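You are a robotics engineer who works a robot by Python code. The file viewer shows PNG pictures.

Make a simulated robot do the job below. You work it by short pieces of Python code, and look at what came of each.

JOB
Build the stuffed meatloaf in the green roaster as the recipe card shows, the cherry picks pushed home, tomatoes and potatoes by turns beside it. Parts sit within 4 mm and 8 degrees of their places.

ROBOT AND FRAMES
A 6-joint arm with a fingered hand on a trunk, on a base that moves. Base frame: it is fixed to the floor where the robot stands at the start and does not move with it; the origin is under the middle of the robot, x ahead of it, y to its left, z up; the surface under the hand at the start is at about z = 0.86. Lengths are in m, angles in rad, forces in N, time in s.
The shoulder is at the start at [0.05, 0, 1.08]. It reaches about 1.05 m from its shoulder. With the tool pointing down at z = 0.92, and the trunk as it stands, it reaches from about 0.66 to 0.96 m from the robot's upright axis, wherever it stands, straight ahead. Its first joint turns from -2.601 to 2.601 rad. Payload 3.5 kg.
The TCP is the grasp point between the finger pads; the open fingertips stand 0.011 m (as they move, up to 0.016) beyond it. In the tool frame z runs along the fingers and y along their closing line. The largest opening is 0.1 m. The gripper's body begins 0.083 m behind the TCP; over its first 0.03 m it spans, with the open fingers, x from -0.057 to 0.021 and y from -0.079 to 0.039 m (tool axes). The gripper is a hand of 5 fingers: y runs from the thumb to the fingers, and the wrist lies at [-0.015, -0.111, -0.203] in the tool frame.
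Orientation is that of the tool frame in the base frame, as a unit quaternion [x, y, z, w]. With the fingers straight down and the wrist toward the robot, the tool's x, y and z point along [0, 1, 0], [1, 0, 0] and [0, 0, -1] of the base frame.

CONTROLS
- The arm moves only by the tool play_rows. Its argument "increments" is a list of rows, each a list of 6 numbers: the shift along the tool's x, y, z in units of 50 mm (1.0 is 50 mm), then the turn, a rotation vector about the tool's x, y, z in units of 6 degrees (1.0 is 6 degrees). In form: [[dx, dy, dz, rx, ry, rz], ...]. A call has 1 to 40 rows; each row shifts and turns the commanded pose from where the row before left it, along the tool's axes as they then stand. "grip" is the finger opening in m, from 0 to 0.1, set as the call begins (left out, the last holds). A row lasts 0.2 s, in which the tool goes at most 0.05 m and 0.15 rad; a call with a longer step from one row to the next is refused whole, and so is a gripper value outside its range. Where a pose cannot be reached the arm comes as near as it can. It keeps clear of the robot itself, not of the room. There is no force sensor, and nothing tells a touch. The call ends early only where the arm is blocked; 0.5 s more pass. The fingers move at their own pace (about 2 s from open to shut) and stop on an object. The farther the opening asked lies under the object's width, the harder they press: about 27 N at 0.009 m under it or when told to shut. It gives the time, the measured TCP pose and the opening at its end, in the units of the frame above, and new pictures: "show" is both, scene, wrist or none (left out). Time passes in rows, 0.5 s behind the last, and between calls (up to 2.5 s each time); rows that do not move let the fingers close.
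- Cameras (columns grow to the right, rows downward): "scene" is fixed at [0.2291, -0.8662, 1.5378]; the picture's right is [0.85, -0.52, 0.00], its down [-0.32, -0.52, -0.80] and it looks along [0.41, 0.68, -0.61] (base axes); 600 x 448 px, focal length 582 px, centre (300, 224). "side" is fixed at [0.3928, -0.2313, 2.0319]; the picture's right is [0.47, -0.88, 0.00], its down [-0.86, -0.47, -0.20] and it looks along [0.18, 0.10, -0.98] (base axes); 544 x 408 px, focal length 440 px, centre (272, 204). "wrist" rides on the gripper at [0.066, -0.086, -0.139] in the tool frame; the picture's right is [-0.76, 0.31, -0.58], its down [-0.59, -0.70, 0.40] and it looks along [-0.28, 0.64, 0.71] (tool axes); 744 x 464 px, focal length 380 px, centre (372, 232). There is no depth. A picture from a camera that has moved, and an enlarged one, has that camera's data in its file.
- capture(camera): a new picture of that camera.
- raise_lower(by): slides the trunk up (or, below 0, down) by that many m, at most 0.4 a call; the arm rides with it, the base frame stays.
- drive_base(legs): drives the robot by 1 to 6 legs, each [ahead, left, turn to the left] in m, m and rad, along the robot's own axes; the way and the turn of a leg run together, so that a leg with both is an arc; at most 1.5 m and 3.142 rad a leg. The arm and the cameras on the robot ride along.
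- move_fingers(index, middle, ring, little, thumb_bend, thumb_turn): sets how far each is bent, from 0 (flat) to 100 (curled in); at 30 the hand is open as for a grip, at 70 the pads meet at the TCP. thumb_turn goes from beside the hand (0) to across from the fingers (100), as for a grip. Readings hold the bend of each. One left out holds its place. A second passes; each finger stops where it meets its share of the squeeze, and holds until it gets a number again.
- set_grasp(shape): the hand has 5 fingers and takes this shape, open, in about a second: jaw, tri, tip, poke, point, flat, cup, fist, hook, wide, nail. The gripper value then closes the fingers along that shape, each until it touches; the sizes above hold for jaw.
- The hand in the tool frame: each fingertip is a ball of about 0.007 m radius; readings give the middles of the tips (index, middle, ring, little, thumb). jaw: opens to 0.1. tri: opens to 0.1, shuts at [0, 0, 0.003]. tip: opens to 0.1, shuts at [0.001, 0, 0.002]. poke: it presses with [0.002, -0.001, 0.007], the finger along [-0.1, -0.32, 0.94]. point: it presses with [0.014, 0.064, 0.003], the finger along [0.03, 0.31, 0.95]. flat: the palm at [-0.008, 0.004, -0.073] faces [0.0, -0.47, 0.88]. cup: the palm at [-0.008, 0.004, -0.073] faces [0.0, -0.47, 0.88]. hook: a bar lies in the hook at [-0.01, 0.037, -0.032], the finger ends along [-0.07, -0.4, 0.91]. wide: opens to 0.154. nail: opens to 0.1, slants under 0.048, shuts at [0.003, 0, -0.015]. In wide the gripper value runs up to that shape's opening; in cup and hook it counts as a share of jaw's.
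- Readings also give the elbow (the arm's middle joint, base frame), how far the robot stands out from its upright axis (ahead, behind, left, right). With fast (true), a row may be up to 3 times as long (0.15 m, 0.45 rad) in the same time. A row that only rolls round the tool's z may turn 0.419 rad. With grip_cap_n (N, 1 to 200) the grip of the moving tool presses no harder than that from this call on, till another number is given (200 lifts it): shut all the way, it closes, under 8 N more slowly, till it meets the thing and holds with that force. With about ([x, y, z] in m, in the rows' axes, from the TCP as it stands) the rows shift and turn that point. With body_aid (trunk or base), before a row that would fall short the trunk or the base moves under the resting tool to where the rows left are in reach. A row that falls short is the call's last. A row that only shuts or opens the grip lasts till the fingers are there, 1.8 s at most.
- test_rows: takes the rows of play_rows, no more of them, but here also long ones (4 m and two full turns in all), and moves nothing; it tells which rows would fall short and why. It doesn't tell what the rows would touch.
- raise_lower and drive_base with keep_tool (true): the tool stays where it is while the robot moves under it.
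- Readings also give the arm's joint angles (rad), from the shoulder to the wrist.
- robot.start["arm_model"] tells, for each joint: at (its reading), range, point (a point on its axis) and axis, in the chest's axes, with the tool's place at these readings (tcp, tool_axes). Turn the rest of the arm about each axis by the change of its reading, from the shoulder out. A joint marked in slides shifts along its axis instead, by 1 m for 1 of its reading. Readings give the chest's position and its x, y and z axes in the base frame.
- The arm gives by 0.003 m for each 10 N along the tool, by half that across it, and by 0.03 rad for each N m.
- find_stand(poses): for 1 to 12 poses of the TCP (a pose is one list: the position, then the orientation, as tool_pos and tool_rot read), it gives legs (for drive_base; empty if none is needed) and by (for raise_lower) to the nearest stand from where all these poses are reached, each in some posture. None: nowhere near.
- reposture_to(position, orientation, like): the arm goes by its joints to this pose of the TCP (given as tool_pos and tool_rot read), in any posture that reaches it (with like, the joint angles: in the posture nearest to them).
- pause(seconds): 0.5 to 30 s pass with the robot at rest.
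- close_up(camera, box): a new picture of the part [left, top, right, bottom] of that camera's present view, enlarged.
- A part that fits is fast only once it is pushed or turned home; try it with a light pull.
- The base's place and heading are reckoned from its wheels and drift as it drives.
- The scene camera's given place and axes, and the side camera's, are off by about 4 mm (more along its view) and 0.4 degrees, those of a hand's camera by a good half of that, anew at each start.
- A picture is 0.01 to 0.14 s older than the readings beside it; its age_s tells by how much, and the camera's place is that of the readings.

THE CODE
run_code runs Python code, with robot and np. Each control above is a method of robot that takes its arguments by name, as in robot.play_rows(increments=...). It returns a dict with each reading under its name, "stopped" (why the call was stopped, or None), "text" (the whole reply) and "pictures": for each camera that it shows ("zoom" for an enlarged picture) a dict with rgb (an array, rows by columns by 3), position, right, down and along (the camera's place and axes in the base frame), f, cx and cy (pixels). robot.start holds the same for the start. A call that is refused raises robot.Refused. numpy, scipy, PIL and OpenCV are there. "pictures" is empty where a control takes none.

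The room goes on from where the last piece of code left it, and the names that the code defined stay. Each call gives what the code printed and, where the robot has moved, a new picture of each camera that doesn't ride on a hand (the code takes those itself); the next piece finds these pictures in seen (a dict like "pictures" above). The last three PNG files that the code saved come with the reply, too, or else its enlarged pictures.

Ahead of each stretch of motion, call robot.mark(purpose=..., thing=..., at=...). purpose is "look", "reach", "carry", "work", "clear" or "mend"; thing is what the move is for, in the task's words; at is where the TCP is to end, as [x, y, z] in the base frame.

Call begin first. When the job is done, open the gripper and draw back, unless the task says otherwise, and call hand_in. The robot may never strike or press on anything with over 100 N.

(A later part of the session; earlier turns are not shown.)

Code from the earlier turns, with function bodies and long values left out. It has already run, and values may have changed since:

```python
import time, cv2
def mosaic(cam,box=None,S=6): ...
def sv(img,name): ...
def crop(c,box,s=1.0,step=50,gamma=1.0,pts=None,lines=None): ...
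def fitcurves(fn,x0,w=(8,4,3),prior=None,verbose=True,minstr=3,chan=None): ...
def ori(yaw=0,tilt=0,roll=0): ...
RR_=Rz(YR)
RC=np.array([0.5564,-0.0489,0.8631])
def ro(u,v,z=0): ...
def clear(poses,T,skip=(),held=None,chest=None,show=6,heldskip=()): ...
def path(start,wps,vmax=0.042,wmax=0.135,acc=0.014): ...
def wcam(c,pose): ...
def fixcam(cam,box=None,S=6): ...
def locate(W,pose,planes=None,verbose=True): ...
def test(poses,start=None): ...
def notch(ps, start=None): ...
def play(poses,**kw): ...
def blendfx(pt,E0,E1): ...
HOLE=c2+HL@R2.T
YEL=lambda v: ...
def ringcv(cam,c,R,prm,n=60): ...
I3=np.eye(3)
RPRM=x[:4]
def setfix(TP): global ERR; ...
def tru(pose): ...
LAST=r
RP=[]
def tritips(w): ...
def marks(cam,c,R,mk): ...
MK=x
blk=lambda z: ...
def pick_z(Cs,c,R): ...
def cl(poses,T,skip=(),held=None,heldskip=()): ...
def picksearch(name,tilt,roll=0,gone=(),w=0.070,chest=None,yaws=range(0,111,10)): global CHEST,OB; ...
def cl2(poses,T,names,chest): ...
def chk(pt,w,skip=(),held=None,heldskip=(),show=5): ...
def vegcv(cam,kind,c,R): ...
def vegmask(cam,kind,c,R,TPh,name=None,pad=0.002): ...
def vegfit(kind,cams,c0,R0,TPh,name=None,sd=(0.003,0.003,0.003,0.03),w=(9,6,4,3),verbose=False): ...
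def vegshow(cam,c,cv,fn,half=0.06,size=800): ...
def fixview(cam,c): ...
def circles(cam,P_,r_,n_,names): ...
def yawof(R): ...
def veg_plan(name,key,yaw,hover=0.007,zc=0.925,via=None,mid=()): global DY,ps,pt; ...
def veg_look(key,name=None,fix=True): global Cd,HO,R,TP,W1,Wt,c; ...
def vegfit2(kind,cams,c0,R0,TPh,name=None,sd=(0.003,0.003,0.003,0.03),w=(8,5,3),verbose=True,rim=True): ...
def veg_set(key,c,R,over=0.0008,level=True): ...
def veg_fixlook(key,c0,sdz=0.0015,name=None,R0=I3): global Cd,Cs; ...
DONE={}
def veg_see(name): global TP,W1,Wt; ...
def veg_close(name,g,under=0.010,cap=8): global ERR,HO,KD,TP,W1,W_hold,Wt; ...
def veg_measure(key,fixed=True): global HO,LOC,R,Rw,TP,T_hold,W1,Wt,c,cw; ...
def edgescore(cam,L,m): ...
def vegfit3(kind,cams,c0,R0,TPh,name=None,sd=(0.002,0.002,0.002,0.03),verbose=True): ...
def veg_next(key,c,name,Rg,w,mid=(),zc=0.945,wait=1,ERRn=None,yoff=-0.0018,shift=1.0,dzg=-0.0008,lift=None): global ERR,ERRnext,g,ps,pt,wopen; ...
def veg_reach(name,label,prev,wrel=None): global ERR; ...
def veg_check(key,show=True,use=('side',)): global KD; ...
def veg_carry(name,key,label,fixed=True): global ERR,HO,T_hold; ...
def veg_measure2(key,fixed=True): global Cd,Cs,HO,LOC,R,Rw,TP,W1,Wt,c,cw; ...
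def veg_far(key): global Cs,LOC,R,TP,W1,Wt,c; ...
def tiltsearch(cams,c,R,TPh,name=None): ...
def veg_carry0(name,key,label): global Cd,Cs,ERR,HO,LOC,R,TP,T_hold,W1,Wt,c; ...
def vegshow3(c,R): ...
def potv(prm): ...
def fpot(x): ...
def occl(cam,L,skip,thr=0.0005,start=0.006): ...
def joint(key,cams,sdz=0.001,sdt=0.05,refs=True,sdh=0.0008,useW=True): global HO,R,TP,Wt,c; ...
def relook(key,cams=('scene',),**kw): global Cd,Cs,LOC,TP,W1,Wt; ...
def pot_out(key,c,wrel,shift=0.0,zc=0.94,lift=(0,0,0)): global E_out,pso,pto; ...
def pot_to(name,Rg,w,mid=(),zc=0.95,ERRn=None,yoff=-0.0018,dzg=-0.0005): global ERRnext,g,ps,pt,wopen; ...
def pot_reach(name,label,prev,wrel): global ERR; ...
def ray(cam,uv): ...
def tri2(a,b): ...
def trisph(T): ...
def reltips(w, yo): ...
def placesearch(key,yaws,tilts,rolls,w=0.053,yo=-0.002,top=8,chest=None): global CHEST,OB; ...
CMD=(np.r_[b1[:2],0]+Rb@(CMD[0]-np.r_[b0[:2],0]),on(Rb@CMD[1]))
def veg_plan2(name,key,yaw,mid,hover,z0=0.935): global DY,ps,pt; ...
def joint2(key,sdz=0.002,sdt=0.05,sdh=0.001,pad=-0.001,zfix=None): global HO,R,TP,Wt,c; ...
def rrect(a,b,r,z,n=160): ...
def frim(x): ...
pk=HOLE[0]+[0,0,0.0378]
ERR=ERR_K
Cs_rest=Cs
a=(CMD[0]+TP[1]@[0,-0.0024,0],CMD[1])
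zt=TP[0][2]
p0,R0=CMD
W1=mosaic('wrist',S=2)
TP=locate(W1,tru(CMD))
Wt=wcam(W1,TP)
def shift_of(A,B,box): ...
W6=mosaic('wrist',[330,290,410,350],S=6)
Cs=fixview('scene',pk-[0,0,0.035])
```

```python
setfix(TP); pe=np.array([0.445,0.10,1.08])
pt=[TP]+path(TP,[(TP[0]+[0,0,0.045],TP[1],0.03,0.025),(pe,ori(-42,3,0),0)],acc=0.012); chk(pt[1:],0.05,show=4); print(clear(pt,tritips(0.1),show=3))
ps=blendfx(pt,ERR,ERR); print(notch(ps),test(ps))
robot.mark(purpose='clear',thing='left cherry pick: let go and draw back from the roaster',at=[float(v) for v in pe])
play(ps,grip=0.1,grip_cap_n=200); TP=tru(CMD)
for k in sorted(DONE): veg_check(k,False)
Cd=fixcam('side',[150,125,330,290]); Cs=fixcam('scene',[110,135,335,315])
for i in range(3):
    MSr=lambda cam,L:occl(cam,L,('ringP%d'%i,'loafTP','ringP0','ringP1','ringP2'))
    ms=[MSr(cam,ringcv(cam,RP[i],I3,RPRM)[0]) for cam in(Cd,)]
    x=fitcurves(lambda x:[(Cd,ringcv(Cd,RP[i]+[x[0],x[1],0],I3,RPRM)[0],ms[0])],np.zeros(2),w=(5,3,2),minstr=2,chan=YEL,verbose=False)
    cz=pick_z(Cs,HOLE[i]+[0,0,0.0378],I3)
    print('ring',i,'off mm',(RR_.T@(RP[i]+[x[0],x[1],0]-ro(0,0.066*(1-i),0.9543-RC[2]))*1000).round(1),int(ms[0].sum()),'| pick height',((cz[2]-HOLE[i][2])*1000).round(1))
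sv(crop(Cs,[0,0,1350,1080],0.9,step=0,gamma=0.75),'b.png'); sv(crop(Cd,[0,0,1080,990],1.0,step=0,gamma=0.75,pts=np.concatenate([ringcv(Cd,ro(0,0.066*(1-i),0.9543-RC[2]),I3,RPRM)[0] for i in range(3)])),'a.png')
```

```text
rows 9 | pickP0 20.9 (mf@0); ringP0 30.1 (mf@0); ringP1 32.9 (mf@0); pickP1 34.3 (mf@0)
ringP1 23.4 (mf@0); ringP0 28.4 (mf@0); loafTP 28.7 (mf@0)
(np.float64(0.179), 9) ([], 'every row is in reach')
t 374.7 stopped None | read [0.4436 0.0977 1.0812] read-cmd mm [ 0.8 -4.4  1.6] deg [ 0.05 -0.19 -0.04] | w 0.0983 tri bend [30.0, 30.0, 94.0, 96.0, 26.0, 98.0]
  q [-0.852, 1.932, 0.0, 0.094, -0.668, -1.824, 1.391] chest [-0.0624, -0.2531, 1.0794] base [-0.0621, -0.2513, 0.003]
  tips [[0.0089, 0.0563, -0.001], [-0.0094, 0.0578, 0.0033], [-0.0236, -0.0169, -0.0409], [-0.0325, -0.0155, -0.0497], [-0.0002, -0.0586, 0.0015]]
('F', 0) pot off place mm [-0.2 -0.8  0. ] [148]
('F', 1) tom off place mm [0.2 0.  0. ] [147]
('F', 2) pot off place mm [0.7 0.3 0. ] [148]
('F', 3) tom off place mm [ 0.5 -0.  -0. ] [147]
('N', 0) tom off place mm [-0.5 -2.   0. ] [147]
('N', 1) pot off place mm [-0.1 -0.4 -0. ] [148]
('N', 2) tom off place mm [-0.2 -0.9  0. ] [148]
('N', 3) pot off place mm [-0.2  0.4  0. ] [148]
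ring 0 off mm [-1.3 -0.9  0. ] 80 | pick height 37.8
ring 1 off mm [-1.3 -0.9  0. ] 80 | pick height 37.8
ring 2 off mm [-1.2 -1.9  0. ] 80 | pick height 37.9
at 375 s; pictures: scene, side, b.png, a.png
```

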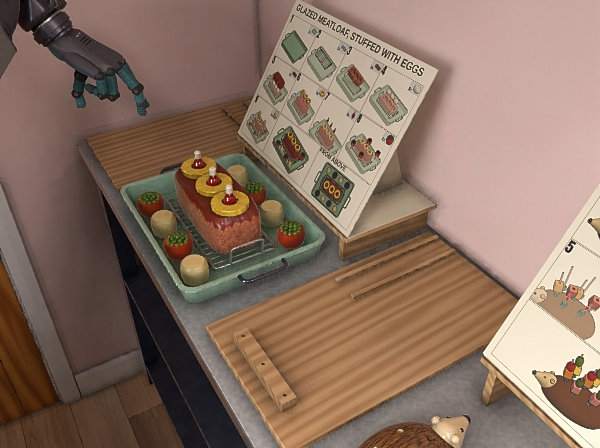

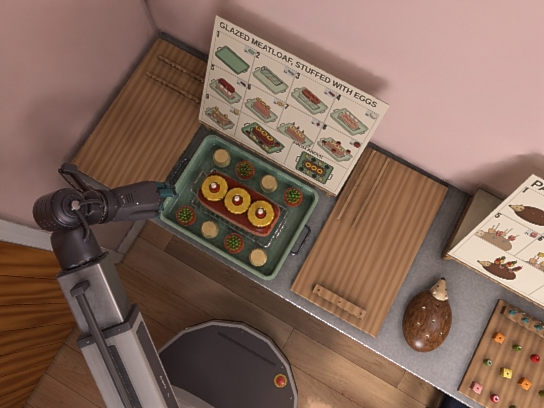

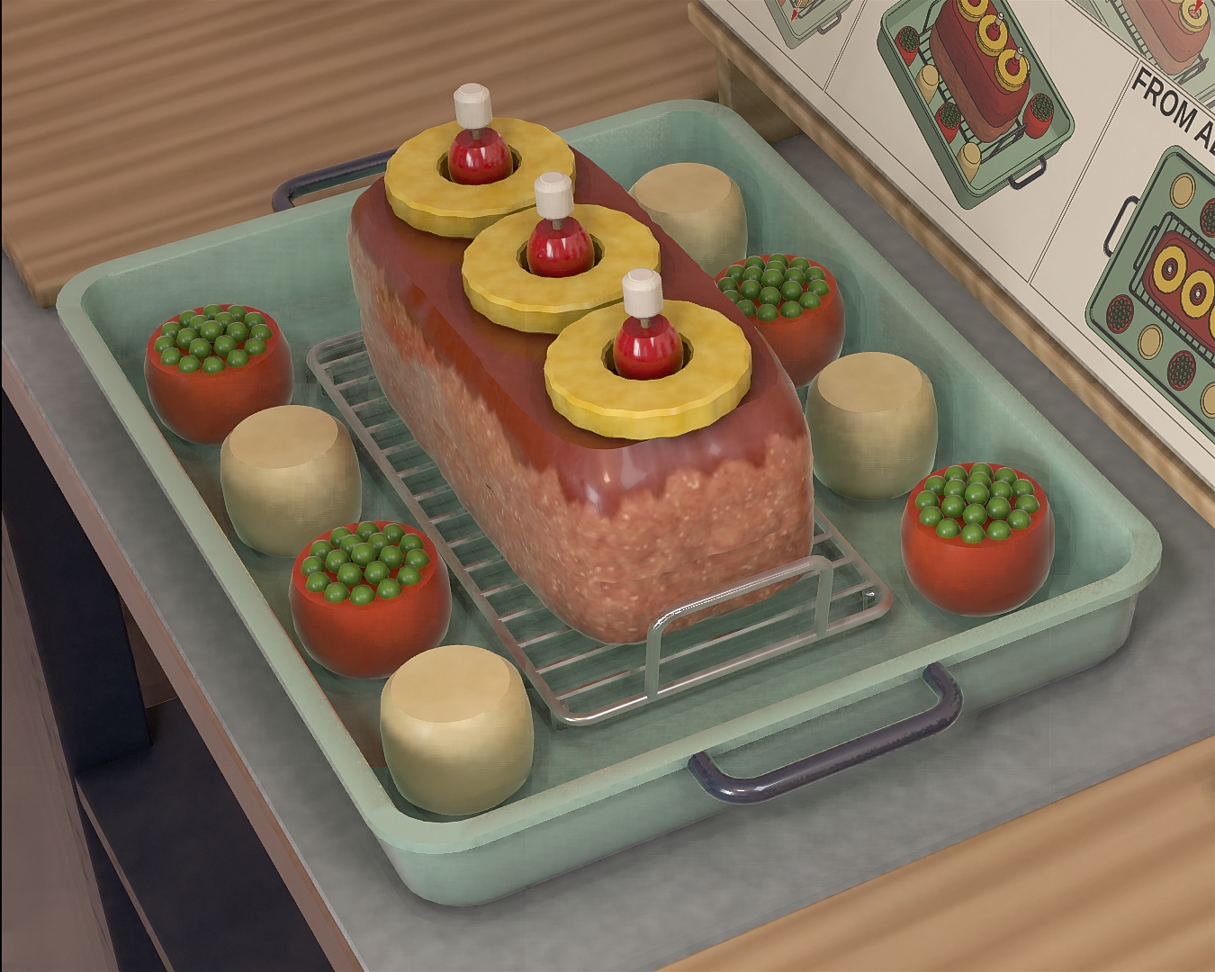

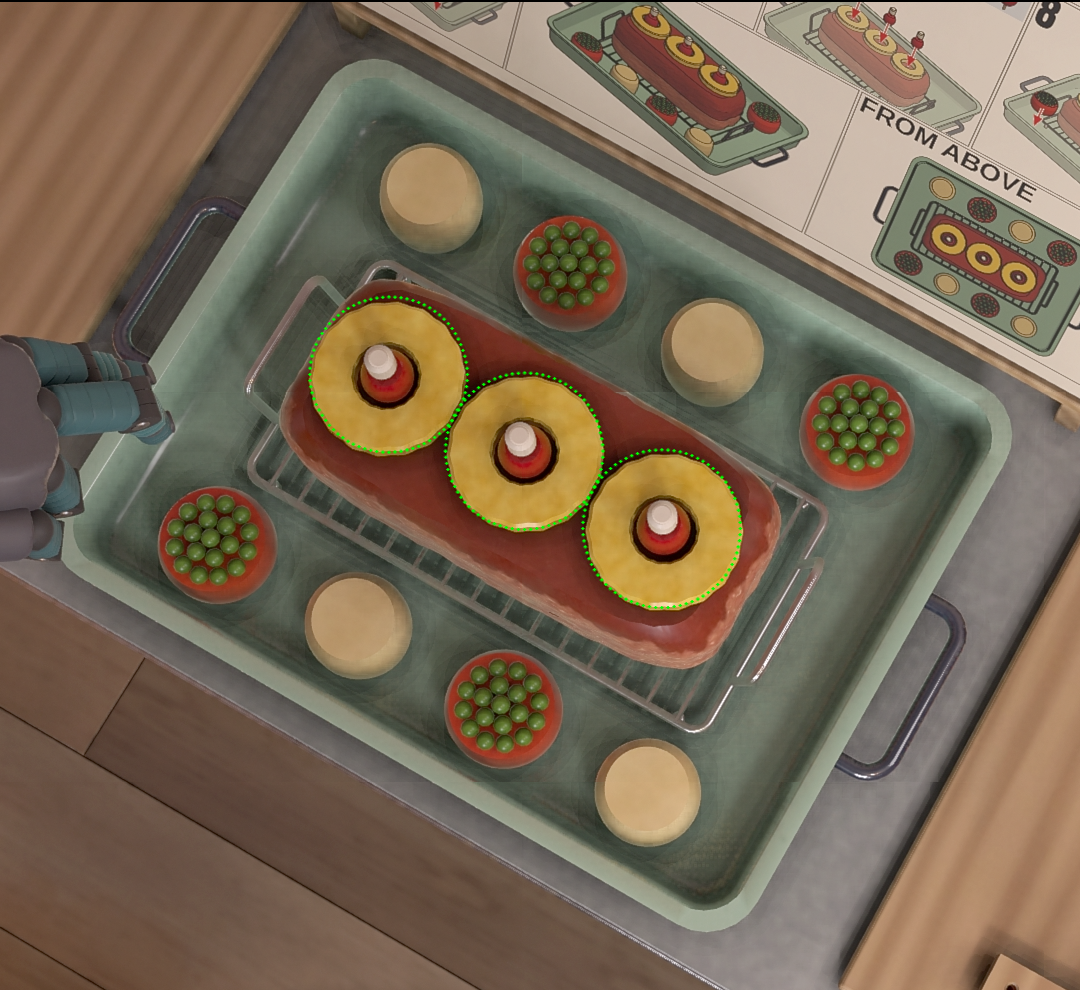

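Request:
hand_in()

```text
Handed in.
```

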